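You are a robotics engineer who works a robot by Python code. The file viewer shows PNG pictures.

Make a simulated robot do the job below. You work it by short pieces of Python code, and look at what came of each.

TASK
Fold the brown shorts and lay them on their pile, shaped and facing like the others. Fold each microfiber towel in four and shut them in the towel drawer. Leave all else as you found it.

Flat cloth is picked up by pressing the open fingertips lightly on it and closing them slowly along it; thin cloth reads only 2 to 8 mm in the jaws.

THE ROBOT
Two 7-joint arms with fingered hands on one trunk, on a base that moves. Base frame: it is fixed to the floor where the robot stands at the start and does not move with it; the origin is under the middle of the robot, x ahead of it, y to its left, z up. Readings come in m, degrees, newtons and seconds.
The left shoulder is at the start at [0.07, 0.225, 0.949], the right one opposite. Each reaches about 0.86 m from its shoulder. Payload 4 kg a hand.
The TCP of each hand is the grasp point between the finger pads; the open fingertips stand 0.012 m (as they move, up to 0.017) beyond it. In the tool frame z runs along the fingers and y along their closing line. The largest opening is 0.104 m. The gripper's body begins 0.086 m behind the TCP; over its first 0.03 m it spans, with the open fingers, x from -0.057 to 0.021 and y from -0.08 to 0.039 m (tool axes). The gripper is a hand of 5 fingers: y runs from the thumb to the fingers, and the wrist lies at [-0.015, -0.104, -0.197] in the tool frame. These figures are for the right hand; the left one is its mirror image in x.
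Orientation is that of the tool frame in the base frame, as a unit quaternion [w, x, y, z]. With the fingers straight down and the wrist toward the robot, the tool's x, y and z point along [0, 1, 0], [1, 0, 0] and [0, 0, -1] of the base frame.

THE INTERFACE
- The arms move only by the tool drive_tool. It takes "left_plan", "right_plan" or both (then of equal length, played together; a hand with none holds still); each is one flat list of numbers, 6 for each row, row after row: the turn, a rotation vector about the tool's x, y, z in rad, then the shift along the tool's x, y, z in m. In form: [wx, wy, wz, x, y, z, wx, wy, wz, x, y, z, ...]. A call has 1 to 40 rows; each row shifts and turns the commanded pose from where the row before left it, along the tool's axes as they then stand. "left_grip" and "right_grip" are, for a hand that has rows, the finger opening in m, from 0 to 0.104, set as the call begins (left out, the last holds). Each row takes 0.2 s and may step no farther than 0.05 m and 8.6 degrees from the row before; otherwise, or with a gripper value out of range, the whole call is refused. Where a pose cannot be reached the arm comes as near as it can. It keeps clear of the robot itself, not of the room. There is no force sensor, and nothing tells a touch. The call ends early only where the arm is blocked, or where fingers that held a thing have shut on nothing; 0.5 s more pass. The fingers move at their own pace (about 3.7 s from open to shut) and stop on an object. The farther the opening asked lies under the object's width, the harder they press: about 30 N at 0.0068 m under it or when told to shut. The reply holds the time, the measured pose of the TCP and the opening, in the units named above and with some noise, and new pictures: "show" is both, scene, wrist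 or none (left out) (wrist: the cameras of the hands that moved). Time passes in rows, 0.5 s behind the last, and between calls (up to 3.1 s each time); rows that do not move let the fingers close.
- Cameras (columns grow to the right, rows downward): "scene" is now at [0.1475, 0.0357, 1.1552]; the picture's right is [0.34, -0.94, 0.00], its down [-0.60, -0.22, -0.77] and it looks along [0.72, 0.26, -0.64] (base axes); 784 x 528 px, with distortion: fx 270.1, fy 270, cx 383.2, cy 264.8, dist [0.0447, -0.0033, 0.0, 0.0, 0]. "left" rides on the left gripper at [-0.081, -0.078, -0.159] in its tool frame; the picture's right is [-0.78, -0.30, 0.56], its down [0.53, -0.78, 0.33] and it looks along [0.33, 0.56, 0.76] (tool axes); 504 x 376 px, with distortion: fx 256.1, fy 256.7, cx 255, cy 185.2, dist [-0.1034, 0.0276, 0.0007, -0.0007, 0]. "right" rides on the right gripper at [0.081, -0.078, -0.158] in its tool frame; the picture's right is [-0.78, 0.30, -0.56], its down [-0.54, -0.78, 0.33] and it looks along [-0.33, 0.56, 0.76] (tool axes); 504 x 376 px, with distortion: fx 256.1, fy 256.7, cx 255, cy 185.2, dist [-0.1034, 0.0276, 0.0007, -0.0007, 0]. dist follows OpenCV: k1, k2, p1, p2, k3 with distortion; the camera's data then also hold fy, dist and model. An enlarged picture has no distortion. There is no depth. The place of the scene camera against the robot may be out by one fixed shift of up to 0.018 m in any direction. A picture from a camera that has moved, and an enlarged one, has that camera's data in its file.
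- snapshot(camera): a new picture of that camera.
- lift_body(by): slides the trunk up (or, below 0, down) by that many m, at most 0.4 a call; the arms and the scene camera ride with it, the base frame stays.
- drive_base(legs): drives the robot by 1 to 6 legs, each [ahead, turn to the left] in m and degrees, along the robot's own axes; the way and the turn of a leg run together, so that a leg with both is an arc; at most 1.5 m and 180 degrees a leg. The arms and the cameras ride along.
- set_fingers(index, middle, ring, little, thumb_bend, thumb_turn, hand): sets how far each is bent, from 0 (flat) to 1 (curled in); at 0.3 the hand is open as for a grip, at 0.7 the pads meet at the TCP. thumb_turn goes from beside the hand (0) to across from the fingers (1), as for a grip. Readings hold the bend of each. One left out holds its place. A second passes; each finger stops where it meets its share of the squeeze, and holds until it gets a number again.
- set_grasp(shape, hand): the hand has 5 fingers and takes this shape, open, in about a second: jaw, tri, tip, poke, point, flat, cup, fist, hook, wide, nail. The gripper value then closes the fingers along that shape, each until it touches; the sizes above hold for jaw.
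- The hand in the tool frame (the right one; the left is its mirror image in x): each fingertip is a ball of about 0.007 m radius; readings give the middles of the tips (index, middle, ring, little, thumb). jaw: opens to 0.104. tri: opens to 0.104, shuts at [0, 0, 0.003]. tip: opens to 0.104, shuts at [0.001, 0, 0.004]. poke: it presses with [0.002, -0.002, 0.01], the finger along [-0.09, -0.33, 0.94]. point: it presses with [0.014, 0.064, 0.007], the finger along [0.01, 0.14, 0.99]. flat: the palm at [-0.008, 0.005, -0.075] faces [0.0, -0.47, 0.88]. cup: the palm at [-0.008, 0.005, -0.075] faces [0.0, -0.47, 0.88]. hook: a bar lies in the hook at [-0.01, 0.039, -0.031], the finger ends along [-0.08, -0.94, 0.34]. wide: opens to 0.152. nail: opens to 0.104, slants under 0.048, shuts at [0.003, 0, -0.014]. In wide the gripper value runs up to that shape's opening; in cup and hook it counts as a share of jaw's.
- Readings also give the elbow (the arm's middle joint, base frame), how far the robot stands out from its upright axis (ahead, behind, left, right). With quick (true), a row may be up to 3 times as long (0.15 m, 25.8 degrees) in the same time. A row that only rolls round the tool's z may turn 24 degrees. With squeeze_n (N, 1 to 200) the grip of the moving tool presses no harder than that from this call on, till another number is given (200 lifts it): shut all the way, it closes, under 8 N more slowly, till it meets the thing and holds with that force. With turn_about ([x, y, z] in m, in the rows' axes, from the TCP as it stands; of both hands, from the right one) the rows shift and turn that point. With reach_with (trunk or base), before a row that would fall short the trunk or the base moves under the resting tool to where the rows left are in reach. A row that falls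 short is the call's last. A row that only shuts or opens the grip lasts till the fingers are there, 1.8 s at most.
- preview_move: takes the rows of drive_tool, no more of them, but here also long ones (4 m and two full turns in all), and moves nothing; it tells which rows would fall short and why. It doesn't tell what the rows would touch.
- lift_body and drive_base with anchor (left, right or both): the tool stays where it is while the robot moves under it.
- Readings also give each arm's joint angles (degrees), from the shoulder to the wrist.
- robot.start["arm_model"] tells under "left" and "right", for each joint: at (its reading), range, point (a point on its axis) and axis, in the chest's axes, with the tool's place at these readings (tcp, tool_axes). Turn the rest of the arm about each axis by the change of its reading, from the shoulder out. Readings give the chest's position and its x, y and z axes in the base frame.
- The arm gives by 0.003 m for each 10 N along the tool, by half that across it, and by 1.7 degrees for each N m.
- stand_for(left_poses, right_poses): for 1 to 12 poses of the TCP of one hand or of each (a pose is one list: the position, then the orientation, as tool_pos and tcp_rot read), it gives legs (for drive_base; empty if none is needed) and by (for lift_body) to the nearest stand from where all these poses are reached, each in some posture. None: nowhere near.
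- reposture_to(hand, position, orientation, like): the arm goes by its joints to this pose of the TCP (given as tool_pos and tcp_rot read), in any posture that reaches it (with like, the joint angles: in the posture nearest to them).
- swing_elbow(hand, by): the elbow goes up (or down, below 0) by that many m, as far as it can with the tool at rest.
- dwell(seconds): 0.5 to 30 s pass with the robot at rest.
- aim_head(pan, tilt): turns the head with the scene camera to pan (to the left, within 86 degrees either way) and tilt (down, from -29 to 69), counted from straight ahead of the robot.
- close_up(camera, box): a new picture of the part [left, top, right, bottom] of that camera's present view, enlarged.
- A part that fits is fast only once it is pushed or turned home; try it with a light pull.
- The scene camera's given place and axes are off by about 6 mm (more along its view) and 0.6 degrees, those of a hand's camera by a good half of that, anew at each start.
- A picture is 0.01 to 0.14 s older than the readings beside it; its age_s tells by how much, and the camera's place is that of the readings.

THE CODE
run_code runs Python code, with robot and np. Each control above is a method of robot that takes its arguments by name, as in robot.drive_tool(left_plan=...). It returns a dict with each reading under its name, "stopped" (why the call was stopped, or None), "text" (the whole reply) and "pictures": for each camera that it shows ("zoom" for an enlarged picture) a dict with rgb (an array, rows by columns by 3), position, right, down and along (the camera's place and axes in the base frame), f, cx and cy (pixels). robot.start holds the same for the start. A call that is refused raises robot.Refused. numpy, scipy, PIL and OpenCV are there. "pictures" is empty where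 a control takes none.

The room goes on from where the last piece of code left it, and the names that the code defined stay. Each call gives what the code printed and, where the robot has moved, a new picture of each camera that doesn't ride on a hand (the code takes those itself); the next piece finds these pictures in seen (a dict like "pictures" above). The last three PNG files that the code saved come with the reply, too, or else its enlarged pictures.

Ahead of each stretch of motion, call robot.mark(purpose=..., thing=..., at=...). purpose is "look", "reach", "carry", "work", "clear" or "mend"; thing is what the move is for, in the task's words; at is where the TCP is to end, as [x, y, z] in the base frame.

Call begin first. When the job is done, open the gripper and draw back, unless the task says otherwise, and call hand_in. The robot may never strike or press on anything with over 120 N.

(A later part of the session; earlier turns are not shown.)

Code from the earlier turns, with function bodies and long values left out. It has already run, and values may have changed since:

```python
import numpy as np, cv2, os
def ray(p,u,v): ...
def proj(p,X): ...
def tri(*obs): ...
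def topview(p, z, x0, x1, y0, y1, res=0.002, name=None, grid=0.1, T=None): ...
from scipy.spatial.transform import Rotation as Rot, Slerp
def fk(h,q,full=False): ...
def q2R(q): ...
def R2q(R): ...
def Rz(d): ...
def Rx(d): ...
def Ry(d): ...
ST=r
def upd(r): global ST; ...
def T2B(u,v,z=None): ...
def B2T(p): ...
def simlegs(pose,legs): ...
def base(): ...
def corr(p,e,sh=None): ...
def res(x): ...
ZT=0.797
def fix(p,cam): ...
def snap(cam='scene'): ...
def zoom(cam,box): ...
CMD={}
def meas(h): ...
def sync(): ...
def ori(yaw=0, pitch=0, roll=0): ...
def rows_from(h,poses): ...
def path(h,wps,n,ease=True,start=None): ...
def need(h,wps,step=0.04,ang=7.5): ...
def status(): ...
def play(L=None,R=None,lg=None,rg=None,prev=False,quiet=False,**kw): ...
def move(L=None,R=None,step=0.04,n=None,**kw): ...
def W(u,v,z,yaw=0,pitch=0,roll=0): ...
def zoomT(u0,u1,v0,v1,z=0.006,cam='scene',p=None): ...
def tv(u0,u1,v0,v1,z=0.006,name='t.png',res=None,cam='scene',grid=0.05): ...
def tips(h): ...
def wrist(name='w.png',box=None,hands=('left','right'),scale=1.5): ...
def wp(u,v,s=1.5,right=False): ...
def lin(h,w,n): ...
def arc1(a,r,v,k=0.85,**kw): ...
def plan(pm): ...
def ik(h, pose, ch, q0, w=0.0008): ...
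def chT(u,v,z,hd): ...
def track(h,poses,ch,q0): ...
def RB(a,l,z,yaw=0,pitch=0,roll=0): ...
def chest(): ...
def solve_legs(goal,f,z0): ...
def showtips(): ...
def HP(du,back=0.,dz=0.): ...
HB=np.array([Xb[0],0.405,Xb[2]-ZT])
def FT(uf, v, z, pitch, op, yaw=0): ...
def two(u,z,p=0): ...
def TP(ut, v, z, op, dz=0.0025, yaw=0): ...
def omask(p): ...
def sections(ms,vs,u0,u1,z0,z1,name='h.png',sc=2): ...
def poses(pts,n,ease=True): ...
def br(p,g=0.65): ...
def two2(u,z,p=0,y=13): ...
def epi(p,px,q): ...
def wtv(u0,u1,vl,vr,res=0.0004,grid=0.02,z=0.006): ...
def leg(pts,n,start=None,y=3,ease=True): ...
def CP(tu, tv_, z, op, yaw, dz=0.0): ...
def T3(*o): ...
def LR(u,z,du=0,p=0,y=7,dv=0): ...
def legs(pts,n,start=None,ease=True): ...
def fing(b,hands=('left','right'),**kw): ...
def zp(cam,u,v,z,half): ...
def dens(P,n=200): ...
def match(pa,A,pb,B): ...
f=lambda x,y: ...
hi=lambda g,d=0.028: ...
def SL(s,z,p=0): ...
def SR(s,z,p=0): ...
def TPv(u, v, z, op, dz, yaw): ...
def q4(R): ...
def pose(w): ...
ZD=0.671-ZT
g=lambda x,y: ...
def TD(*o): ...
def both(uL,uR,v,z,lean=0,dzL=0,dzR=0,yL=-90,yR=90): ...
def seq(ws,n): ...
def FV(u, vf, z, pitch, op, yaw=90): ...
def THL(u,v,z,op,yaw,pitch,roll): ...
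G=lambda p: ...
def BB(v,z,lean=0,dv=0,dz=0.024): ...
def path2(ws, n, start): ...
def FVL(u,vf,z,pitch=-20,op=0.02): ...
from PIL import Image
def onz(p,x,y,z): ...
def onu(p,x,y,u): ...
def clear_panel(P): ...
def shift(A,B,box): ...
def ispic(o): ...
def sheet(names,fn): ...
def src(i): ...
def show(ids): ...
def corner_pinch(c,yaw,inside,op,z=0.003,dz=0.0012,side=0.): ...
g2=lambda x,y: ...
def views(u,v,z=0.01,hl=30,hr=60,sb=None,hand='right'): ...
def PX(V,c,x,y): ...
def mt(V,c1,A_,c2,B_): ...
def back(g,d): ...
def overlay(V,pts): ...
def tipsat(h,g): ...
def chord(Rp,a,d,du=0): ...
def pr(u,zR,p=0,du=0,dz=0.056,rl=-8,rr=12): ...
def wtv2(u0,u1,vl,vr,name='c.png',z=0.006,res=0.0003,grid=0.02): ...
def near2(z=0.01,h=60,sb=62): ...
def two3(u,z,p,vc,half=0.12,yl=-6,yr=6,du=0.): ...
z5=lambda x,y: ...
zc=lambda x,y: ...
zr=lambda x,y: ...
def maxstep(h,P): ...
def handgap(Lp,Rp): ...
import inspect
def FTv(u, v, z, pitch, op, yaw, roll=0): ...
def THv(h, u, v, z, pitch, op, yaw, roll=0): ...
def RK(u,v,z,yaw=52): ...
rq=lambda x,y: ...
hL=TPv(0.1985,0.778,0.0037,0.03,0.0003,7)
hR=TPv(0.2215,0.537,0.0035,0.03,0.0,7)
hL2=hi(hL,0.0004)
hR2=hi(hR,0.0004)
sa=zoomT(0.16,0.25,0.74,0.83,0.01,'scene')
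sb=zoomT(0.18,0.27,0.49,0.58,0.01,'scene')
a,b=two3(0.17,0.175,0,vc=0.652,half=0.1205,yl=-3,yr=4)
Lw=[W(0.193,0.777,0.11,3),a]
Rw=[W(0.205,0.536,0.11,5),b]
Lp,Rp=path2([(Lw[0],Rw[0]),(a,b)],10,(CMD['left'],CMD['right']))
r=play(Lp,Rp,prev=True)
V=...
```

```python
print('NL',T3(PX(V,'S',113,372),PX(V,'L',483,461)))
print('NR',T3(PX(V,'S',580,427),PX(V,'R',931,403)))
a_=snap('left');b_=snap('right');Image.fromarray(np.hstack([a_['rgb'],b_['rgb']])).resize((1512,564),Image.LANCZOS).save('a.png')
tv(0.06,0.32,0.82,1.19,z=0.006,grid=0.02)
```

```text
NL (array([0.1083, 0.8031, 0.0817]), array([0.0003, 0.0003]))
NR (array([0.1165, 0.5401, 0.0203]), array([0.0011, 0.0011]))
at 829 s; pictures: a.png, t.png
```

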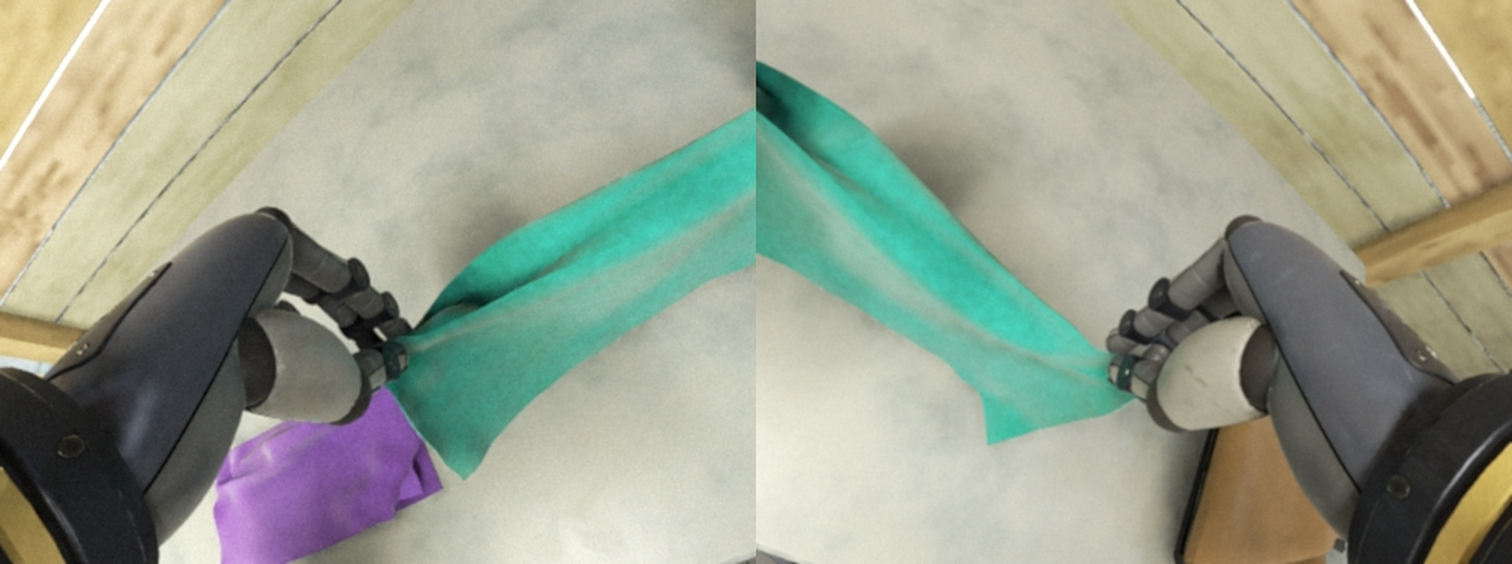

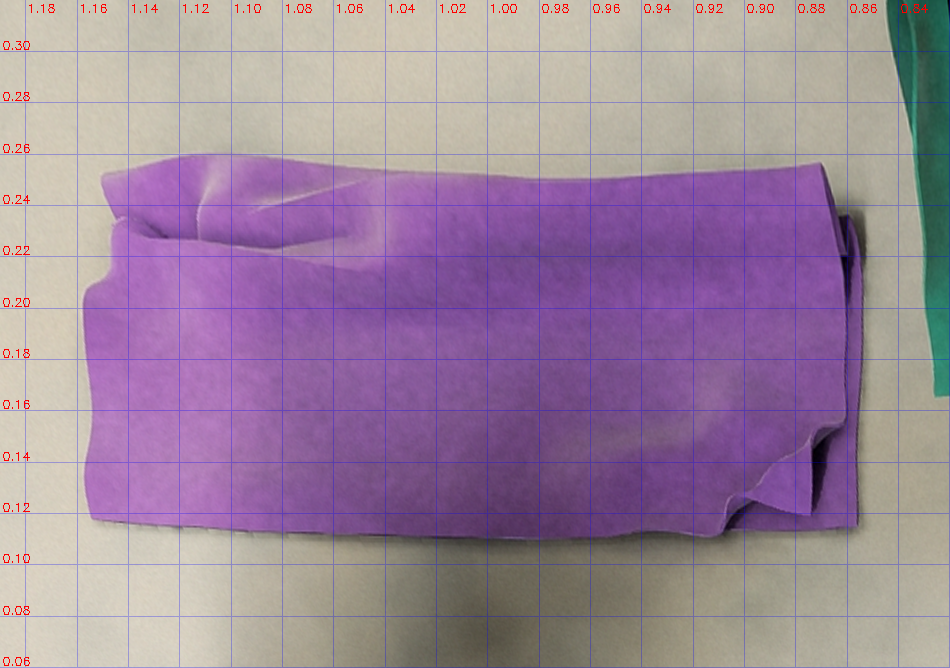

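```python
k=dict(vc=0.652,half=0.1205,yl=-4,yr=5)
A_=path2([two3(0.12,0.176,-5,**k),two3(0.086,0.160,-10,**k)],8,(CMD['left'],CMD['right']))
B_=path2([two3(0.089,0.133,-12,**k),two3(0.106,0.107,-14,**k),two3(0.14,0.078,-18,**k),two3(0.18,0.049,-24,**k),two3(0.214,0.033,-30,**k)],17,(A_[0][-1],A_[1][-1]))
Lp,Rp=A_[0]+B_[0],A_[1]+B_[1]
print(handgap(Lp,Rp).min())
r=play(Lp,Rp,prev=True)
if 'every row is in reach' in r['text']:
    robot.mark(purpose='work',thing='teal microfiber towel',at=[float(x) for x in Rp[-1][0]])
    play(Lp,Rp);showtips()
    V=near2(z=0.01,h=130,sb=70)
    tv(0.02,0.32,0.46,0.84,z=0.006,grid=0.02)
```

```text
0.021
every row is in reach
left fingertips at the last pose, as now bent (base frame): [[0.766, 0.744, 0.821], [0.764, 0.76, 0.822], [0.759, 0.778, 0.83], [0.766, 0.793, 0.84], [0.758, 0.749, 0.831]]
right fingertips at the last pose, as now bent (base frame): [[0.794, 0.519, 0.823], [0.797, 0.499, 0.826], [0.801, 0.484, 0.828], [0.812, 0.472, 0.839], [0.787, 0.511, 0.832]]
left T [0.213  0.7727 0.8301] err [-0.001   0.0002  0.0001] ang 0.2 open 0.0 bend [0.67, 0.7, 0.72, 0.72, 0.71, 1.0] q [71.1, 23.3, -75.2, 78.1, 66.3, -88.2, 47.7] elb [0.0151 1.0196 1.043 ]
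right T [0.2138 0.5324 0.8294] err [-0.0002  0.0009 -0.0006] ang 0.2 open 0.0 bend [0.67, 0.72, 0.71, 0.72, 0.7, 1.0] q [91.9, 30.5, -108.5, 80.8, 89.2, -68.1, 46.1] elb [0.0153 0.3053 1.142 ]
t 834.1 stopped None base [-0.3495  0.6808  1.1385] hdg 0.3
left [[0.2178 0.7652 0.0181]
 [0.217  0.7813 0.0182]
 [0.214  0.8006 0.0258]
 [0.2092 0.7717 0.0268]] [[-0.0071, 0.0086, 0.0043], [0.0089, 0.0068, 0.0052], [0.0279, -0.0008, 0.0008], [0.0422, 0.0016, -0.0125], [-0.0013, -0.0036, 0.0013]]
right [[0.2146 0.5393 0.0183]
 [0.2146 0.5191 0.0218]
 [0.2164 0.5042 0.0249]
 [0.2069 0.5324 0.0268]] [[0.0068, 0.0048, 0.0054], [-0.0133, 0.0015, 0.0033], [-0.0283, 0.0003, 0.0004], [-0.0416, 0.0021, -0.0118], [0.0007, -0.0066, 0.0022]]
at 834 s; pictures: scene, a.png, b.png, t.png
```

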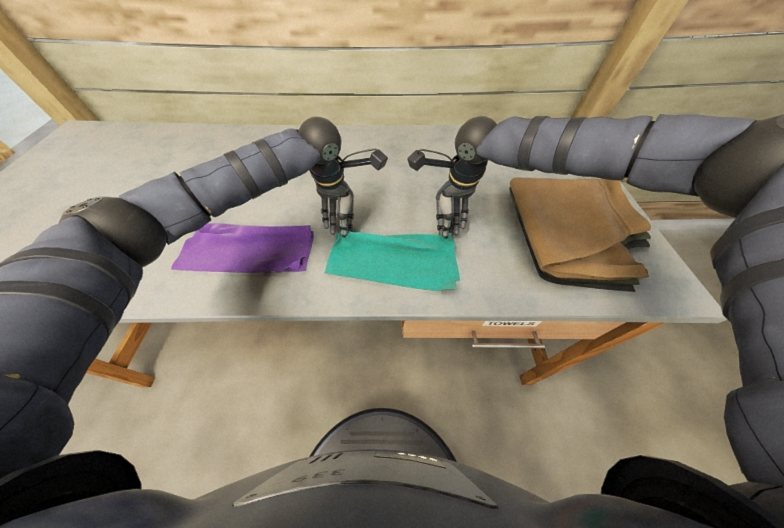

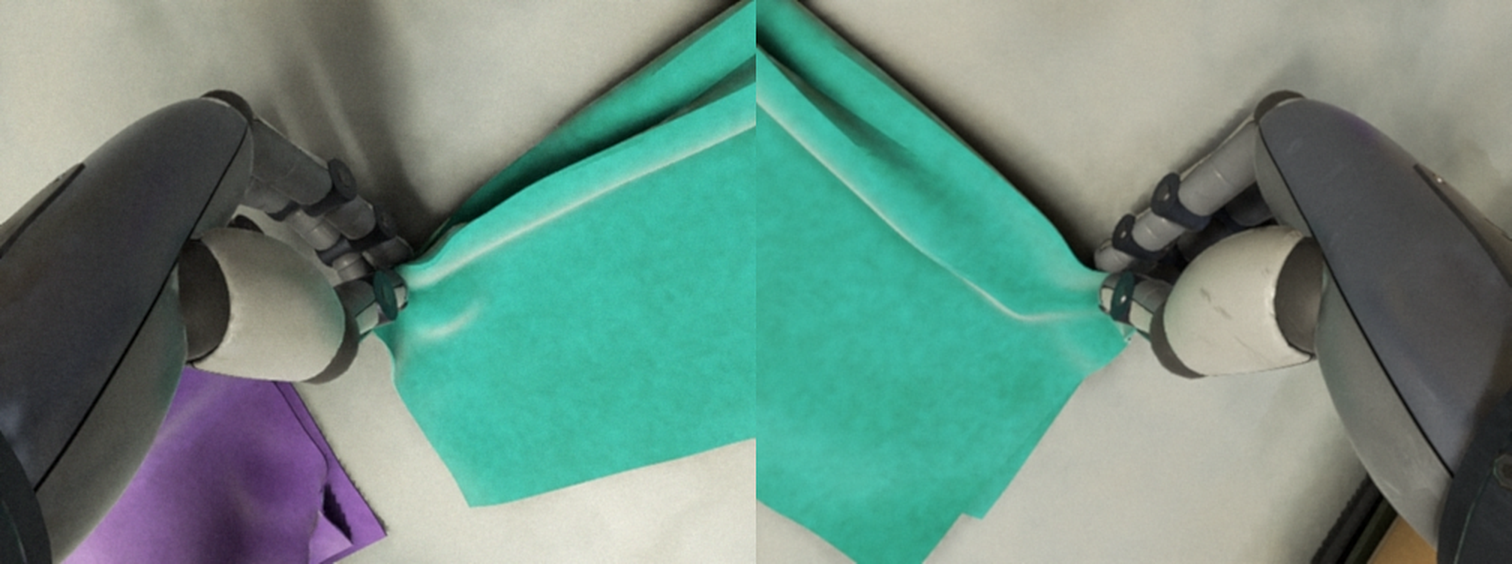

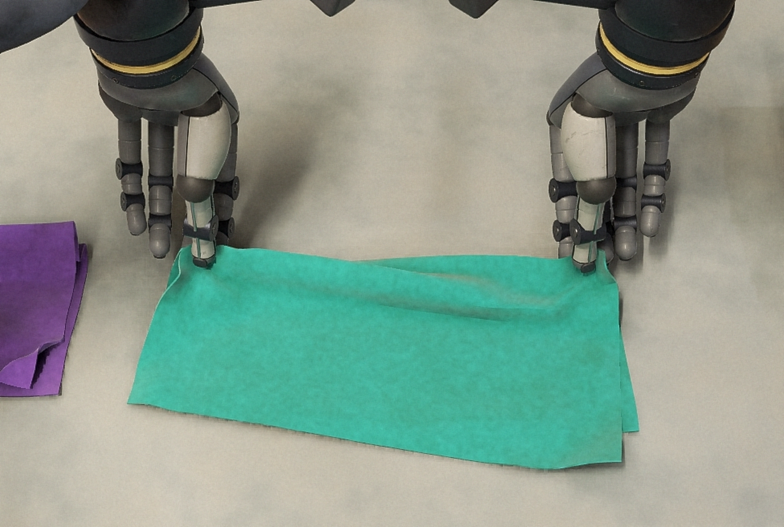

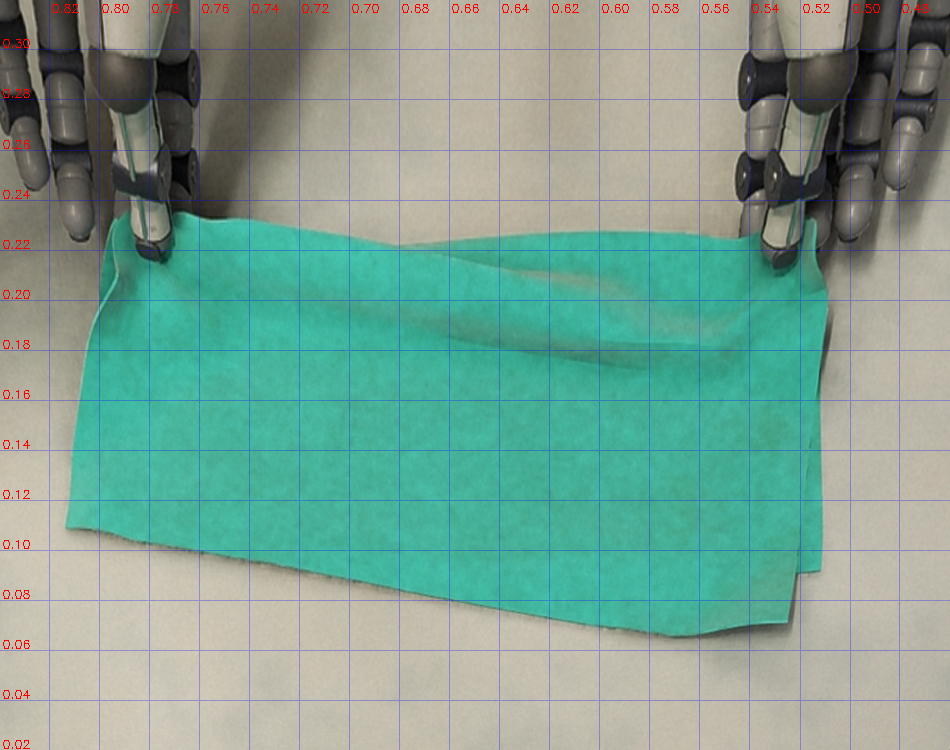

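```python
a,b=two3(0.243,0.047,-30,**k);a2,b2=two3(0.252,0.060,-26,**k)
Lp=lin('left',a,8)+path('left',[a2],2,False,a);Rp=lin('right',b,8)+path('right',[b2],2,False,b)
r=play(Lp,Rp,prev=True)
if 'every row is in reach' in r['text']:
    robot.mark(purpose='clear',thing='teal microfiber towel',at=[float(x) for x in b2[0]])
    play(Lp,Rp,lg=0.05,rg=0.05);showtips()
    V=near2(z=0.01,h=130,sb=70)
    tv(0.02,0.32,0.46,0.84,z=0.006,grid=0.02)
```

```text
every row is in reach
left fingertips at the last pose, as now bent (base frame): [[0.805, 0.75, 0.848], [0.802, 0.765, 0.849], [0.796, 0.784, 0.857], [0.803, 0.799, 0.868], [0.795, 0.755, 0.857]]
right fingertips at the last pose, as now bent (base frame): [[0.834, 0.524, 0.849], [0.835, 0.504, 0.853], [0.839, 0.49, 0.855], [0.849, 0.478, 0.866], [0.826, 0.516, 0.857]]
left T [0.2518 0.7737 0.8573] err [-0.0002  0.0012  0.0003] ang 0.3 open 0.0496 bend [0.51, 0.51, 0.51, 0.51, 0.51, 1.0] q [74.3, 20.9, -73.9, 72.2, 65.0, -87.2, 43.9] elb [0.0245 1.0071 1.059 ]
right T [0.252  0.5324 0.8559] err [-0.      0.0009 -0.0011] ang 0.3 open 0.0499 bend [0.51, 0.51, 0.51, 0.51, 0.5, 1.0] q [93.0, 28.4, -106.0, 74.7, 89.2, -68.6, 42.3] elb [0.0199 0.3167 1.149 ]
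t 836.7 stopped None base [-0.3496  0.681   1.1385] hdg 0.3
left [[0.2775 0.7657 0.0354]
 [0.2797 0.7824 0.0359]
 [0.2836 0.7987 0.0395]
 [0.2202 0.7763 0.065 ]] [[-0.0062, 0.0314, 0.0047], [0.0106, 0.0321, 0.0039], [0.0272, 0.033, -0.0005], [0.0427, 0.0338, -0.0127], [0.0003, -0.0336, 0.0032]]
right [[0.278  0.5407 0.0343]
 [0.2795 0.5243 0.0342]
 [0.2836 0.5074 0.038 ]
 [0.2213 0.5301 0.063 ]] [[0.0059, 0.0317, 0.004], [-0.0106, 0.0318, 0.0041], [-0.0277, 0.0324, -0.0005], [-0.0431, 0.0349, -0.0127], [0.0004, -0.0325, 0.0036]]
at 837 s; pictures: scene, a.png, b.png, t.png
```

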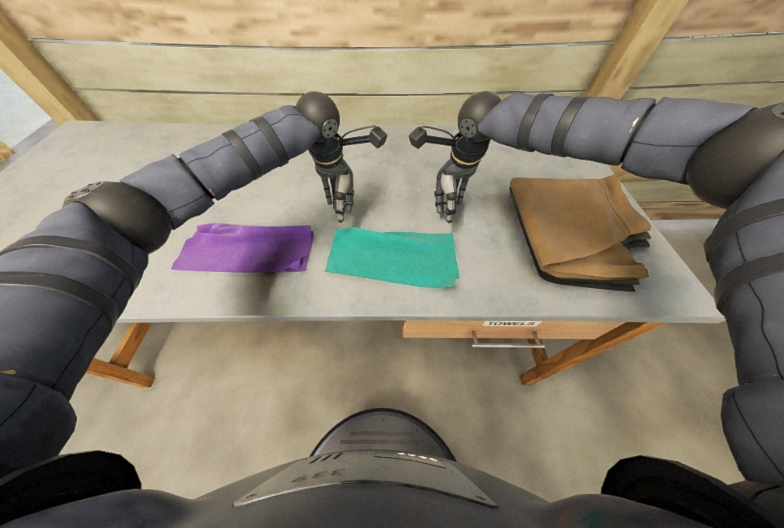

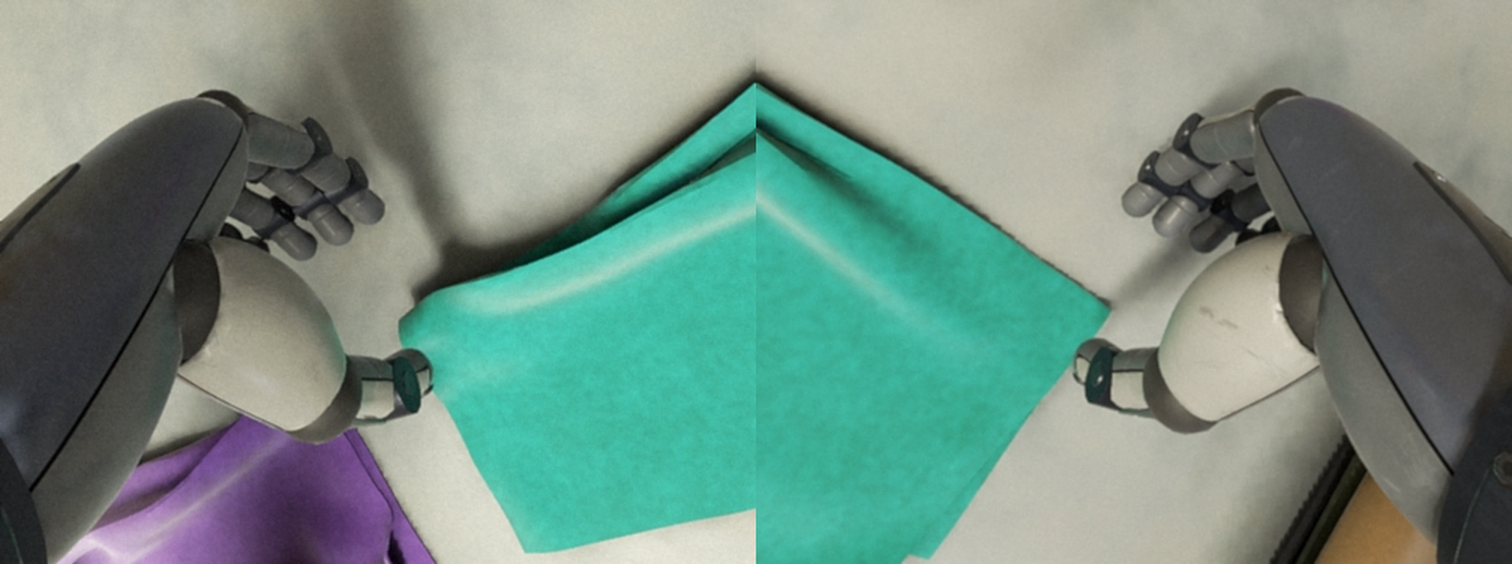

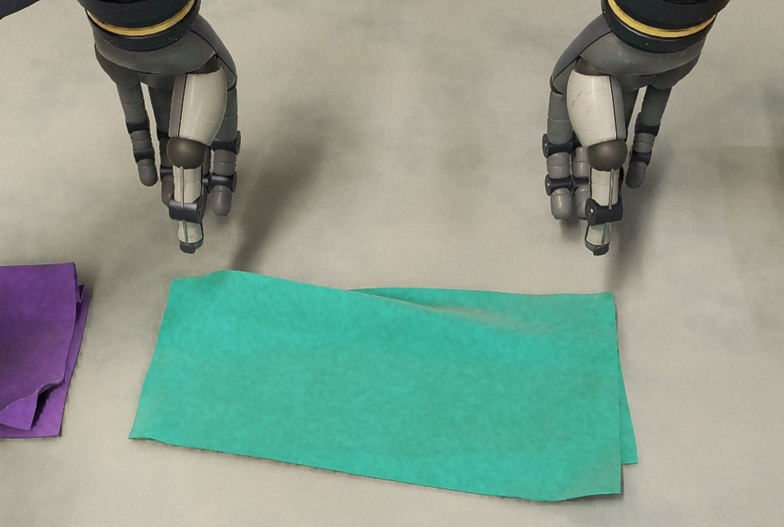

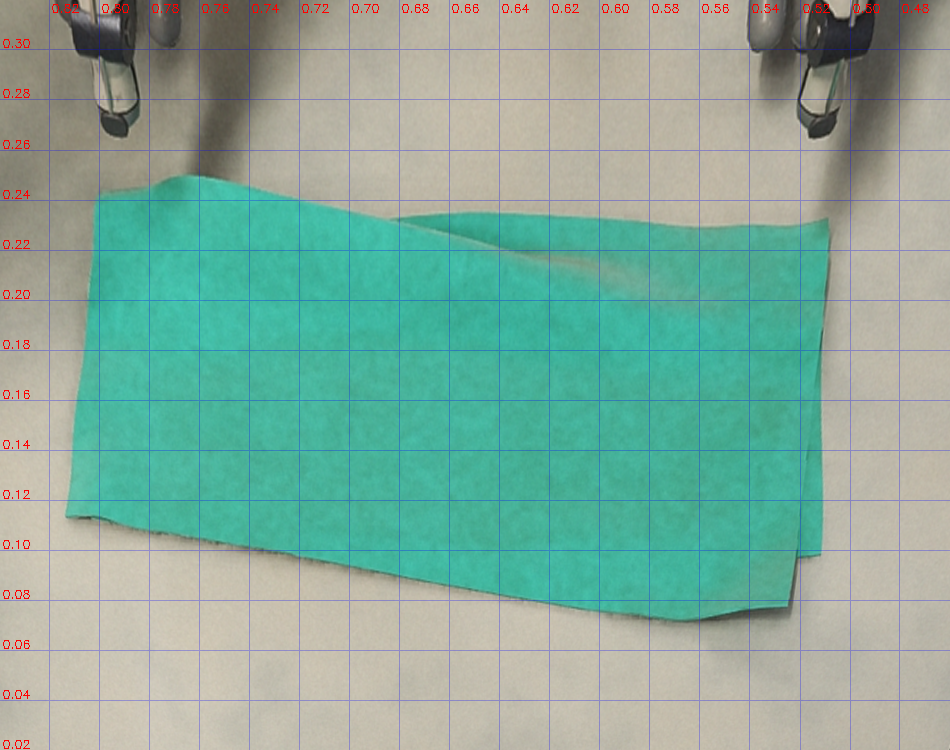

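```python
gP=TPv(0.180,1.006,0.0034,0.064,0.0008,-90)
Lw=[W(0.24,0.84,0.09,-25,-18),W(0.20,0.96,0.085,-68,-5),hi(gP,0.045)]
Rw=[W(0.17,0.50,0.11,3,-12),W(0.0,0.43,0.10,0,20),W(-0.075,0.408,0.01,0,48),HP(0,0.06)]
n=max(need('left',Lw),need('right',Rw));print(n)
Lp=path('left',Lw,n);Rp=path('right',Rw,n)
r=play(Lp,Rp,prev=True)
R2=path('right',[HP(0)],3,start=Rp[-1])+path('right',[HP(-0.16)],5,False,start=HP(0))+path('right',[HP(-0.16,0.04)],2,False,start=HP(-0.16))
r=play(None,Rp+R2,prev=True)
print({k_:v_ for k_,v_ in ST.items() if 'out' in k_ or 'stand' in k_})
```

```text
21
right hand would fall short: row 9, 10, 11, 12, 13, 14, 15, 16, 17, 18, 19, 20, 21 (row 9: joint 4 at its end (1 is at the shoulder); short by 0.012 m and 2.0 degrees; another posture of the arm reaches the last pose; with reach_with the robot looks for a place from which the rows are in reach)
left fingertips at the last pose, as now bent (base frame): [[0.692, 0.944, 0.852], [0.709, 0.947, 0.852], [0.725, 0.948, 0.856], [0.74, 0.949, 0.868], [0.689, 1.01, 0.852]]
right fingertips at the last pose, as now bent (base frame): [[0.557, 0.356, 0.745], [0.56, 0.339, 0.745], [0.559, 0.322, 0.748], [0.552, 0.305, 0.755], [0.527, 0.345, 0.688]]
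right hand would fall short: row 9, 10, 11, 12, 13, 14, 15, 16, 17, 18, 19, 20, 21, 26, 27, 28, 29, 30, 31 (row 9: joint 4 at its end (1 is at the shoulder); short by 0.012 m and 2.0 degrees; another posture of the arm reaches the last pose; with reach_with the robot looks for a place from which the rows are in reach)
right fingertips at the last pose, as now bent (base frame): [[0.416, 0.336, 0.736], [0.419, 0.319, 0.736], [0.418, 0.301, 0.739], [0.411, 0.285, 0.746], [0.386, 0.325, 0.679]]
{"left joints allow a turn about the tool's z of": [80.0, -80.0], "right joints allow a turn about the tool's z of": [90.0, -80.0], 'stands out': [0.68, 0.27, 0.4, 0.44]}
at 837 s; pictures: scene
```

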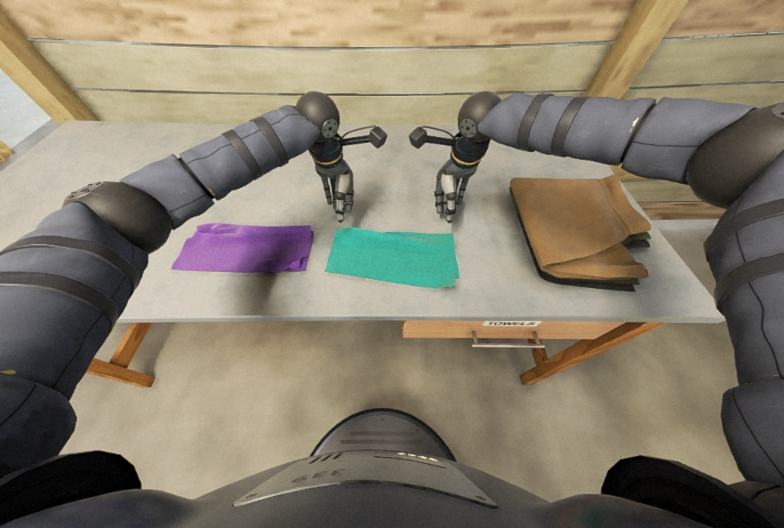

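```python
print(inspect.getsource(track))
import json
print([ (j['range']) for j in robot.start['arm_model']['right']['joints']] if 'joints' in robot.start['arm_model']['right'] else json.dumps(robot.start['arm_model']['right'])[:1500])
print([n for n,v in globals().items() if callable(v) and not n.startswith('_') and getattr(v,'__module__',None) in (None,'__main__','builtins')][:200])
```

```text
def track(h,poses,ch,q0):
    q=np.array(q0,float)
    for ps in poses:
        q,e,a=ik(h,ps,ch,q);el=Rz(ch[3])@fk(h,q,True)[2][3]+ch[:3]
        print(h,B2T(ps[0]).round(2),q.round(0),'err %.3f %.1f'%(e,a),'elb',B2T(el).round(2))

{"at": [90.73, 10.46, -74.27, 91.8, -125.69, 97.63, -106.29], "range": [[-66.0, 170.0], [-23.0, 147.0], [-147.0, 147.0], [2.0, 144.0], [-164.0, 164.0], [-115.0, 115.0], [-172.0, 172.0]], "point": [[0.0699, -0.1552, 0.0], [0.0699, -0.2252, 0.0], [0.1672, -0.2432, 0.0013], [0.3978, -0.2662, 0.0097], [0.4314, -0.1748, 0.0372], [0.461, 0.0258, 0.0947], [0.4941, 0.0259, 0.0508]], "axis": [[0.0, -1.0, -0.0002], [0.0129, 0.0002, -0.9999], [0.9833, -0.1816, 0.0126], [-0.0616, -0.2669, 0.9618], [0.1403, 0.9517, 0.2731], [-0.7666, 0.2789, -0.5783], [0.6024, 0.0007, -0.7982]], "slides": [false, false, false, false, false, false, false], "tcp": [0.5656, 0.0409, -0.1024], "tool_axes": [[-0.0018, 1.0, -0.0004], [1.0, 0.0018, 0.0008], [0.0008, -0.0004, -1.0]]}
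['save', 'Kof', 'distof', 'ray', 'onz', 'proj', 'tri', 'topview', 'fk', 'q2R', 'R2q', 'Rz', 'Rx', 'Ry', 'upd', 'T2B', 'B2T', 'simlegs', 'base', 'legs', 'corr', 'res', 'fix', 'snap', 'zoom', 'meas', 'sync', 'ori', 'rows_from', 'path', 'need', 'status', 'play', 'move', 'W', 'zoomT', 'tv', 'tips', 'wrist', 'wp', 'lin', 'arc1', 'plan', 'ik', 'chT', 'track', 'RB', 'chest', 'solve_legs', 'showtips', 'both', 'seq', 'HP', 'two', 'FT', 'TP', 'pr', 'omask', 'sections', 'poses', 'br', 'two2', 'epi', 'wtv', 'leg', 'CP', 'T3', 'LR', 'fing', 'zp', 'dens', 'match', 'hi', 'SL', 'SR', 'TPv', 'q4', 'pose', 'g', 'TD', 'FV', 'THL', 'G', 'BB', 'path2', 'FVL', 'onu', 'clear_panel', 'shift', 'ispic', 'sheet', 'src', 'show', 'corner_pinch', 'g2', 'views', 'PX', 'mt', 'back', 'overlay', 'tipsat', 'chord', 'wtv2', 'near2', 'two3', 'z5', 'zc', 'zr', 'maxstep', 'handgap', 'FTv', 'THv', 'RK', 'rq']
at 837 s; pictures: none, as the robot has not moved
```

```python
qR=ST['right_joint angles'];qL=ST['left_joint angles']
def dense(ws,start,step=0.05):
    out=[];s=start
    for w in ws:
        n=int(max(np.linalg.norm(w[0]-s[0])/step,np.degrees(Rot.from_matrix(s[1].T@w[1]).magnitude())/15))+1
        out.append(path('right',[w],n,False,s));s=w
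    return out
def trk(h,ws,start,ch,q0):
    q=np.array(q0,float)
    for seg in dense(ws,start):
        em=0;am=0
        for ps in seg:
            q,e,a=ik(h,ps,ch,q);em=max(em,e);am=max(am,a)
        el=Rz(ch[3])@fk(h,q,True)[2][3]+ch[:3]
        print(' ',(B2T(ps[0])-[0,0,ZT]).round(2),q.round(0),'err %.3f %.1f'%(em,am),'elb',B2T(el).round(2))
    return q
for bu,bv in [(-0.49,0.68),(-0.56,0.68)]:
    ch=chT(bu,bv,1.139,0.3);d=bu+0.35;print(bu,bv)
    s=W(0.252+d,0.532,0.06,5,-26)
    trk('right',[W(0.0,0.46,0.08,0,5),W(-0.07,0.41,0.01,0,40),HP(0,0.06),HP(0),HP(-0.15),HP(-0.286),HP(-0.286,0.04)],s,ch,qR)
tq=lambda g:list(map(float,np.r_[g[0],R2q(g[1])]))
gT=TPv(0.163,0.662,0.003,0.06,0.0008,90)
r=robot.stand_for(right_poses=[tq(HP(0)),tq(HP(-0.286)),tq(HP(-0.286,0.04)),tq(gT),tq(W(-0.112,0.234,ZD+0.19,90)),tq(W(-0.112,0.36,ZD+0.055,90,-25))],left_poses=[tq(W(-0.112,0.562,ZD+0.19,-90)),tq(W(-0.112,0.43,ZD+0.055,-90,-22))]);print(r['text'])
```

```text
-0.49 0.68
  [0.   0.46 0.08] [  92.   63. -108.  130.   37.  -66.   83.] err 0.000 0.0 elb [-0.25  0.17  1.14]
  [-0.07  0.41  0.01] [  60.   72. -124.  133.  -50.  -77.  121.] err 0.000 0.0 elb [-0.32  0.15  1.07]
  [-0.06  0.4  -0.08] [  42.   52. -124.   99.  -71.  -99.  140.] err 0.000 0.0 elb [-0.28  0.21  0.97]
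  [-0.01  0.4  -0.11] [  43.   46. -121.   88.  -67.  -94.  145.] err 0.000 0.0 elb [-0.26  0.23  0.96]
  [-0.16  0.41 -0.11] [  31.   49. -127.   97.  -77. -111.  139.] err 0.000 0.0 elb [-0.31  0.22  0.94]
  [-0.3   0.4  -0.11] [   1.   52. -109.   95.  -97. -115.  135.] err 0.000 0.0 elb [-0.42  0.21  0.92]
  [-0.33  0.4  -0.09] [  -8.   54. -103.   97. -104. -115.  133.] err 0.000 0.0 elb [-0.45  0.2   0.93]
-0.56 0.68
  [0.   0.46 0.08] [  93.   56. -107.  116.   42.  -60.   77.] err 0.000 0.0 elb [-0.29  0.19  1.14]
  [-0.07  0.41  0.01] [  62.   68. -115.  125.  -41.  -68.  120.] err 0.000 0.0 elb [-0.37  0.16  1.07]
  [-0.06  0.4  -0.08] [  45.   50. -118.   93.  -67.  -90.  142.] err 0.000 0.0 elb [-0.33  0.22  0.97]
  [-0.01  0.4  -0.11] [  45.   43. -116.   79.  -65.  -84.  149.] err 0.000 0.0 elb [-0.31  0.24  0.95]
  [-0.16  0.41 -0.11] [  35.   50. -121.   94.  -74. -102.  141.] err 0.000 0.0 elb [-0.37  0.22  0.95]
  [-0.3   0.4  -0.11] [  19.   51. -122.   97.  -86. -115.  136.] err 0.000 0.0 elb [-0.42  0.21  0.93]
  [-0.33  0.4  -0.09] [  11.   54. -117.  101.  -93. -115.  133.] err 0.000 0.0 elb [-0.46  0.2   0.93]
legs: [[0.0, -90.0], [0.075, 0.0], [0.0, 90.0]]
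by: 0.0
at 837 s; pictures: scene
```

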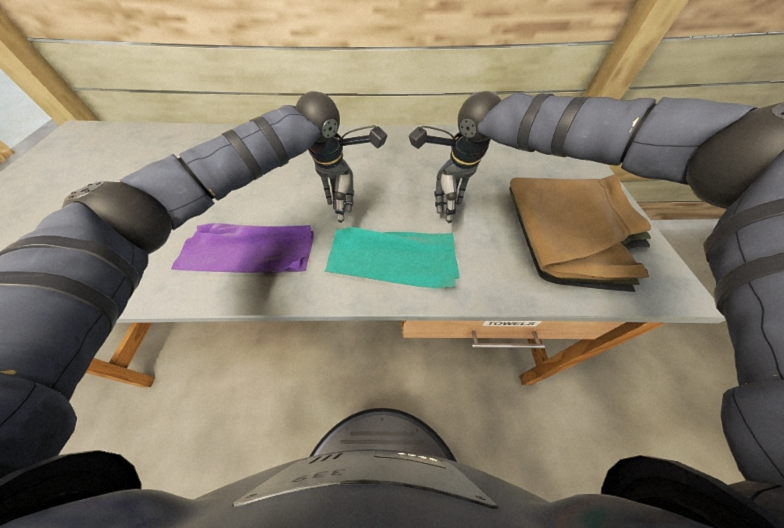

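```python
def HPp(du,pi,back=0.,dz=0.,yaw=0):
    R=ori(yaw,pi);p=T2B(HB[0]+du,HB[1],ZT+HB[2]+dz)+R[:,2]*(0.006-back);return (p,R)
for bu,bv,cz in [(-0.48,0.68,1.139),(-0.48,0.68,1.06)]:
    ch=chT(bu,bv,cz,0.3);d=bu+0.35;print(bu,bv,cz)
    s=W(0.252+d,0.532,0.06,5,-26)
    q=trk('right',[W(0.0,0.46,0.07,0,5),W(-0.07,0.41,0.0,0,36),HPp(0,56,0.06),HPp(0,56),HPp(-0.15,56),HPp(-0.286,52),HPp(-0.286,50,0.04),W(-0.31,0.38,0.02,20,20),W(-0.15,0.42,0.09,55,0),W(0.05,0.6,0.08,85,0),gT,hi(gT,0.18),W(-0.112,0.234,ZD+0.2,90),W(-0.112,0.36,ZD+0.055,90,-25),W(-0.13,0.34,ZD+0.2,70,0),W(-0.30,0.26,0.0,30,20),W(-0.29,0.235,0.703-ZT,15,40),W(0.0,0.235,0.703-ZT,15,50)],s,ch,qR)
    ch0=chT(-0.35,bv,1.139,0.3)
    q=trk('left',[W(0.24,0.84,0.09,-25,-18),W(0.20,0.96,0.085,-68,-5),gP,hi(gP,0.18)],CMD['left'],ch0,qL)
    s=hi(TPv(0.180+d,1.006,0.0034,0.064,0.0008,-90),0.18)
    q=trk('left',[W(-0.112,0.7,0.17,-90),W(-0.112,0.562,ZD+0.19,-90),W(-0.112,0.43,ZD+0.055,-90,-22),W(-0.112,0.41,ZD+0.1,-90,-14)],s,ch,q)
```

```text
-0.48 0.68 1.139
  [0.   0.46 0.07] [  90.   63. -109.  131.   34.  -66.   85.] err 0.000 0.0 elb [-0.24  0.17  1.13]
  [-0.07  0.41  0.  ] [  60.   73. -124.  134.  -47.  -75.  119.] err 0.000 0.0 elb [-0.32  0.14  1.07]
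  [-0.06  0.4  -0.07] [  44.   56. -124.  106.  -68.  -95.  137.] err 0.000 0.0 elb [-0.28  0.19  0.99]
  [-0.01  0.4  -0.11] [  45.   50. -122.   94.  -64.  -90.  143.] err 0.000 0.0 elb [-0.25  0.22  0.97]
  [-0.16  0.4  -0.11] [  32.   52. -128.  103.  -75. -108.  138.] err 0.000 0.0 elb [-0.3   0.2   0.95]
  [-0.3   0.4  -0.11] [  10.   54. -123.  103.  -89. -115.  133.] err 0.000 0.0 elb [-0.38  0.2   0.93]
  [-0.33  0.4  -0.08] [   5.   58. -121.  109.  -94. -115.  129.] err 0.000 0.0 elb [-0.4   0.19  0.95]
  [-0.31  0.38  0.02] [  20.  110. -120.  144.  -97.  -54.  136.] err 0.003 0.4 elb [-0.45  0.14  1.22]
  [-0.15  0.42  0.09] [  99.   98. -112.  141.  -92.   46.  165.] err 0.025 3.4 elb [-0.43  0.13  1.13]
  [0.05 0.6  0.08] [  89.   40. -100.   93.  -67.   49.  137.] err 0.000 0.0 elb [-0.14  0.26  1.13]
  [0.16 0.66 0.01] [ 78.  12. -93.  43. -58.  61. 109.] err 0.000 0.0 elb [-0.09  0.41  1.07]
  [0.16 0.66 0.19] [ 95.  15. -91.  50. -55.  72. 121.] err 0.000 0.0 elb [-0.09  0.39  1.17]
  [-0.11  0.23  0.07] [ 85.  92. -97.  96. -53.  77.  86.] err 0.000 0.0 elb [-0.4   0.12  1.14]
  [-0.11  0.36 -0.07] [  74.   70. -108.  114. -101.   54.  135.] err 0.000 0.0 elb [-0.29  0.15  1.1 ]
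  [-0.13  0.34  0.07] [ 84.  98. -98. 122. -65.  54. 122.] err 0.000 0.0 elb [-0.43  0.13  1.14]
  [-0.3   0.26  0.  ] [  92.  147. -130.  121.  -39.   40.   78.] err 0.000 0.0 elb [-0.68  0.26  1.12]
  [-0.29  0.24 -0.09] [ 109.  147. -147.   98.  -12.   48.   50.] err 0.035 4.5 elb [-0.66  0.27  1.04]
  [-0.    0.24 -0.09] [ 166.  147. -147.   74.  -58.   57.   86.] err 0.083 7.9 elb [-0.46  0.27  0.87]
  [0.24 0.84 0.09] [ 74.  35. -71.  86.  69. -81.  22.] err 0.000 0.0 elb [-0.01  1.08  1.07]
  [0.2  0.96 0.08] [ 63.  56. -60.  89.  96. -72. -43.] err 0.000 0.0 elb [-0.1   1.17  1.06]
  [0.18 1.01 0.01] [ 55.  55. -57.  74. 108. -79. -81.] err 0.000 0.0 elb [-0.11  1.17  1.03]
  [0.18 1.01 0.19] [ 72.  57. -53.  78. 112. -96. -66.] err 0.000 0.0 elb [-0.09  1.17  1.09]
  [-0.11  0.7   0.17] [ 71.  37. -64. 125.  90. -74.  -6.] err 0.000 0.0 elb [-0.15  1.09  1.06]
  [-0.11  0.56  0.06] [ 63.  14. -78. 109.  68. -66.  -1.] err 0.000 0.0 elb [-0.12  0.97  1.  ]
  [-0.11  0.43 -0.07] [ 58. -23. -90.  58.  61. -70.  -9.] err 0.002 0.3 elb [-0.16  0.76  0.98]
  [-0.11  0.41 -0.03] [ 61. -21. -86.  65.  61. -68.  -7.] err 0.000 0.0 elb [-0.15  0.77  0.99]
-0.48 0.68 1.06
  [0.   0.46 0.07] [ 103.   65. -105.  134.   50.  -71.   78.] err 0.000 0.0 elb [-0.25  0.17  1.09]
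  [-0.07  0.41  0.  ] [  93.   79. -147.  144.  -39.  -72.  116.] err 0.019 0.9 elb [-0.33  0.13  1.05]
  [-0.06  0.4  -0.07] [  67.   59. -144.  122.  -63. -100.  133.] err 0.000 0.0 elb [-0.25  0.18  0.97]
  [-0.01  0.4  -0.11] [  66.   53. -140.  111.  -57.  -96.  139.] err 0.000 0.0 elb [-0.22  0.2   0.96]
  [-0.16  0.4  -0.11] [  51.   56. -147.  121.  -75. -115.  131.] err 0.000 0.0 elb [-0.27  0.19  0.92]
  [-0.3   0.4  -0.11] [  14.   63. -128.  120.  -97. -115.  124.] err 0.000 0.0 elb [-0.38  0.17  0.9 ]
  [-0.33  0.4  -0.08] [   7.   66. -127.  125. -103. -115.  120.] err 0.000 0.0 elb [-0.4   0.16  0.91]
  [-0.31  0.38  0.02] [  20.  128. -119.  144. -120.  -53.  162.] err 0.036 5.1 elb [-0.48  0.18  1.24]
  [-0.15  0.42  0.09] [ 113.   98. -106.  142.  -79.   61.  168.] err 0.052 6.8 elb [-0.43  0.13  1.04]
  [0.05 0.6  0.08] [ 98.  40. -99.  94. -61.  55. 140.] err 0.000 0.0 elb [-0.15  0.26  1.09]
  [0.16 0.66 0.01] [ 87.  15. -95.  50. -55.  64. 116.] err 0.000 0.0 elb [-0.08  0.39  1.04]
  [0.16 0.66 0.19] [102.  12. -91.  44. -51.  79. 122.] err 0.000 0.0 elb [-0.09  0.41  1.13]
  [-0.11  0.23  0.07] [ 97.  94. -95.  98. -53.  89.  95.] err 0.000 0.0 elb [-0.41  0.12  1.06]
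  [-0.11  0.36 -0.07] [  85.   75. -107.  122.  -94.   64.  135.] err 0.000 0.0 elb [-0.31  0.14  1.05]
  [-0.13  0.34  0.07] [ 97. 100. -95. 124. -62.  67. 129.] err 0.000 0.0 elb [-0.44  0.13  1.05]
  [-0.3   0.26  0.  ] [  72.  147. -115.  129.  -20.   39.   71.] err 0.000 0.0 elb [-0.66  0.26  1.13]
  [-0.29  0.24 -0.09] [  96.  147. -145.  109.    4.   45.   37.] err 0.000 0.0 elb [-0.67  0.26  1.01]
  [-0.    0.24 -0.09] [ 157.  147. -147.   94.  -60.   43.   97.] err 0.045 4.0 elb [-0.5   0.27  0.8 ]
  [0.24 0.84 0.09] [ 74.  35. -71.  86.  69. -81.  22.] err 0.000 0.0 elb [-0.01  1.08  1.07]
  [0.2  0.96 0.08] [ 63.  56. -60.  89.  96. -72. -43.] err 0.000 0.0 elb [-0.1   1.17  1.06]
  [0.18 1.01 0.01] [ 55.  55. -57.  74. 108. -79. -81.] err 0.000 0.0 elb [-0.11  1.17  1.03]
  [0.18 1.01 0.19] [ 72.  57. -53.  78. 112. -96. -66.] err 0.000 0.0 elb [-0.09  1.17  1.09]
  [-0.11  0.7   0.17] [ 82.  35. -60. 122. 100. -78.  -3.] err 0.000 0.0 elb [-0.13  1.08  1.03]
  [-0.11  0.56  0.06] [ 75.  14. -76. 111.  78. -68.   4.] err 0.000 0.0 elb [-0.1   0.97  0.98]
  [-0.11  0.43 -0.07] [ 72. -23. -92.  65.  73. -73.  -2.] err 0.000 0.0 elb [-0.13  0.76  0.97]
  [-0.11  0.41 -0.03] [ 74. -20. -87.  70.  73. -70.  -1.] err 0.000 0.0 elb [-0.12  0.77  0.98]
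at 837 s; pictures: none, as the robot has not moved
```

```python
gP=TPv(0.181,1.006,0.0034,0.064,0.0008,-90)
Lw=[W(0.24,0.84,0.085,-25,-18),W(0.20,0.96,0.08,-68,-5),hi(gP,0.04)]
Rw=[W(0.24,0.51,0.10,4,-12),W(0.20,0.47,0.11,2,8)]
n=need('left',Lw);print(n)
Lp=path('left',Lw,n);Rp=path('right',Rw,n)
r=play(Lp,Rp,prev=True)
if 'every row is in reach' in r['text']:
    robot.mark(purpose='reach',thing='purple microfiber towel',at=[float(x) for x in gP[0]])
    play(Lp,Rp,lg=0.064,rg=0.042);showtips()
    Z=tv(0.06,0.32,0.82,1.19,z=0.005,grid=0.02,cam='left',name='c.png')
    Image.fromarray(snap('left')['rgb']).resize((1008,752),Image.LANCZOS).save('a.png')
```

```text
18
every row is in reach
left fingertips at the last pose, as now bent (base frame): [[0.693, 0.945, 0.847], [0.71, 0.947, 0.847], [0.726, 0.948, 0.851], [0.741, 0.95, 0.863], [0.69, 1.01, 0.847]]
right fingertips at the last pose, as now bent (base frame): [[0.821, 0.46, 0.906], [0.824, 0.444, 0.906], [0.827, 0.427, 0.91], [0.83, 0.412, 0.923], [0.758, 0.443, 0.898]]
left T [0.1799 1.0068 0.8499] err [-0.0011  0.0008 -0.0009] ang 0.1 open 0.0639 bend [0.46, 0.45, 0.45, 0.45, 0.45, 1.0] q [58.9, 57.1, -58.3, 76.8, 109.8, -81.7, -77.6] elb [-0.1101  1.174   1.047 ]
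right T [0.2007 0.4709 0.9061] err [ 0.0007  0.0009 -0.0009] ang 0.2 open 0.0406 bend [0.54, 0.54, 0.54, 0.54, 0.54, 1.0] q [99.2, 56.4, -110.9, 120.2, 42.2, -60.0, 79.2] elb [-0.0829  0.1921  1.163 ]
t 840.8 stopped None base [-0.3497  0.6811  1.1382] hdg 0.3
left [[0.1734 0.9676 0.0425]
 [0.1907 0.9677 0.0429]
 [0.2065 0.9669 0.0458]
 [0.1799 1.047  0.043 ]] [[-0.0065, 0.0392, 0.0039], [0.0108, 0.0391, 0.0035], [0.0266, 0.04, 0.0006], [0.0423, 0.0412, -0.0121], [0.0, -0.0402, 0.0024]]
right [[0.2291 0.4776 0.1023]
 [0.2286 0.4606 0.1023]
 [0.2308 0.4438 0.1065]
 [0.1728 0.4693 0.0957]] [[0.0056, 0.0284, 0.0037], [-0.0113, 0.0273, 0.0036], [-0.0282, 0.0294, -0.0004], [-0.0432, 0.031, -0.0116], [-0.0006, -0.0285, 0.0026]]
at 841 s; pictures: scene, c.png, a.png
```

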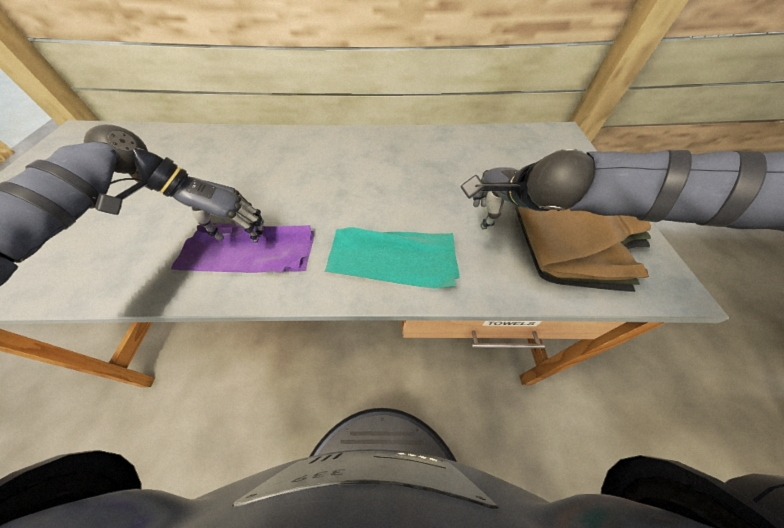

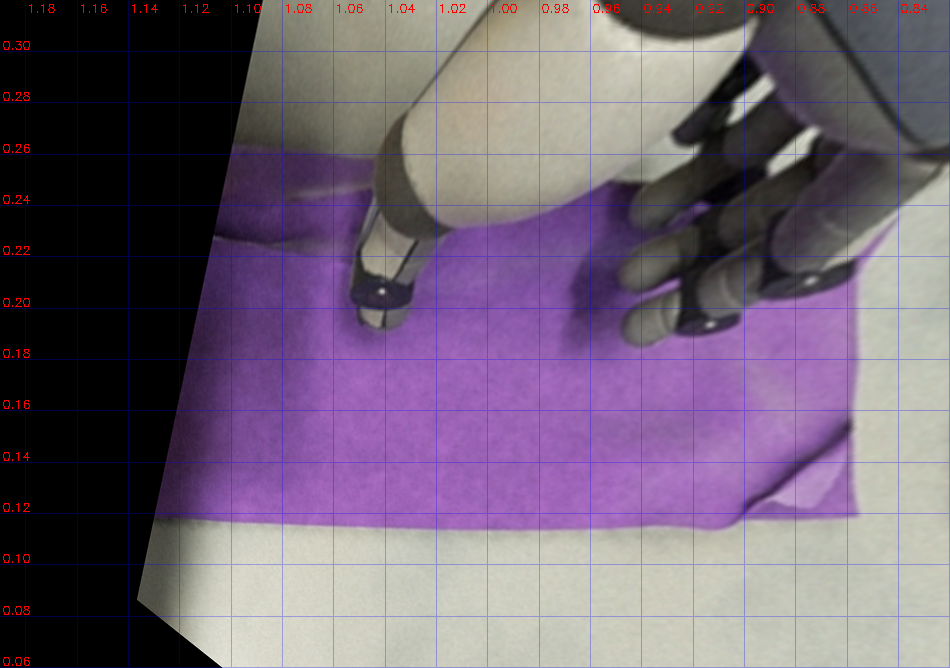

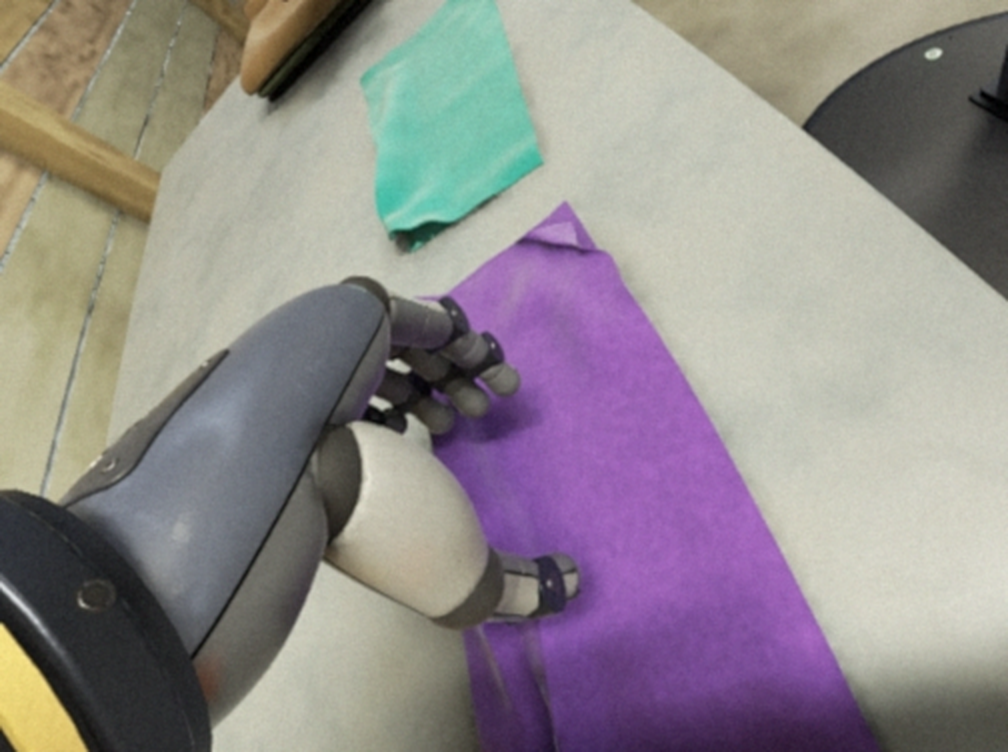

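```python
gP=TPv(0.182,1.0055,0.0038,0.064,0.0008,-90)
play(path('left',[hi(gP,0.008),gP],5),quiet=True);showtips()
robot.mark(purpose='work',thing='purple microfiber towel',at=[float(x) for x in gP[0]])
hP=TPv(0.182,1.0055,0.0038,0.03,0.0004,-90)
play(lin('left',hP,6),lg=0.028);showtips()
tv(0.06,0.32,0.82,1.19,z=0.006,grid=0.02)
Image.fromarray(zp('left',0.18,0.99,0.01,90)['rgb']).resize((1008,752),Image.LANCZOS).save('a.png')
```

```text
left [[0.1752 0.9669 0.0056]
 [0.1925 0.9671 0.006 ]
 [0.2083 0.9663 0.0089]
 [0.1815 1.0464 0.0063]] [[-0.0065, 0.0392, 0.0039], [0.0108, 0.0391, 0.0035], [0.0266, 0.04, 0.0006], [0.0423, 0.0412, -0.0121], [0.0, -0.0402, 0.0024]]
right [[0.2287 0.4772 0.1027]
 [0.2283 0.4603 0.1027]
 [0.2304 0.4434 0.1069]
 [0.1725 0.4689 0.0961]] [[0.0056, 0.0284, 0.0037], [-0.0113, 0.0273, 0.0036], [-0.0282, 0.0294, -0.0004], [-0.0432, 0.031, -0.0116], [-0.0006, -0.0285, 0.0026]]
left T [0.1817 1.0057 0.8127] err [-0.0003  0.0002  0.0017] ang 0.3 open 0.0093 bend [0.7, 0.69, 0.71, 0.71, 0.64, 1.0] q [55.5, 55.2, -58.5, 73.8, 108.7, -79.0, -80.9] elb [-0.108   1.1676  1.033 ]
right T [0.2002 0.4704 0.9062] err [ 0.0002  0.0004 -0.0008] ang 0.2 open 0.0406 bend [0.54, 0.54, 0.54, 0.54, 0.54, 1.0] q [99.2, 56.5, -110.9, 120.3, 42.2, -60.0, 79.1] elb [-0.0829  0.1921  1.163 ]
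t 844.6 stopped None base [-0.35    0.6807  1.1382] hdg 0.3
left [[0.1752 0.9985 0.0055]
 [0.1926 0.9964 0.0043]
 [0.2094 1.0016 0.0086]
 [0.1816 1.0192 0.0069]] [[-0.0065, 0.0071, 0.0033], [0.0109, 0.0092, 0.0045], [0.0277, 0.0042, 0.0001], [0.0427, 0.0065, -0.0123], [0.0, -0.0135, 0.0016]]
right [[0.2286 0.477  0.1024]
 [0.2281 0.4601 0.1024]
 [0.2303 0.4433 0.1066]
 [0.1724 0.4687 0.0958]] [[0.0056, 0.0284, 0.0037], [-0.0113, 0.0273, 0.0036], [-0.0282, 0.0294, -0.0004], [-0.0432, 0.031, -0.0116], [-0.0006, -0.0285, 0.0026]]
at 845 s; pictures: scene, t.png, a.png
```

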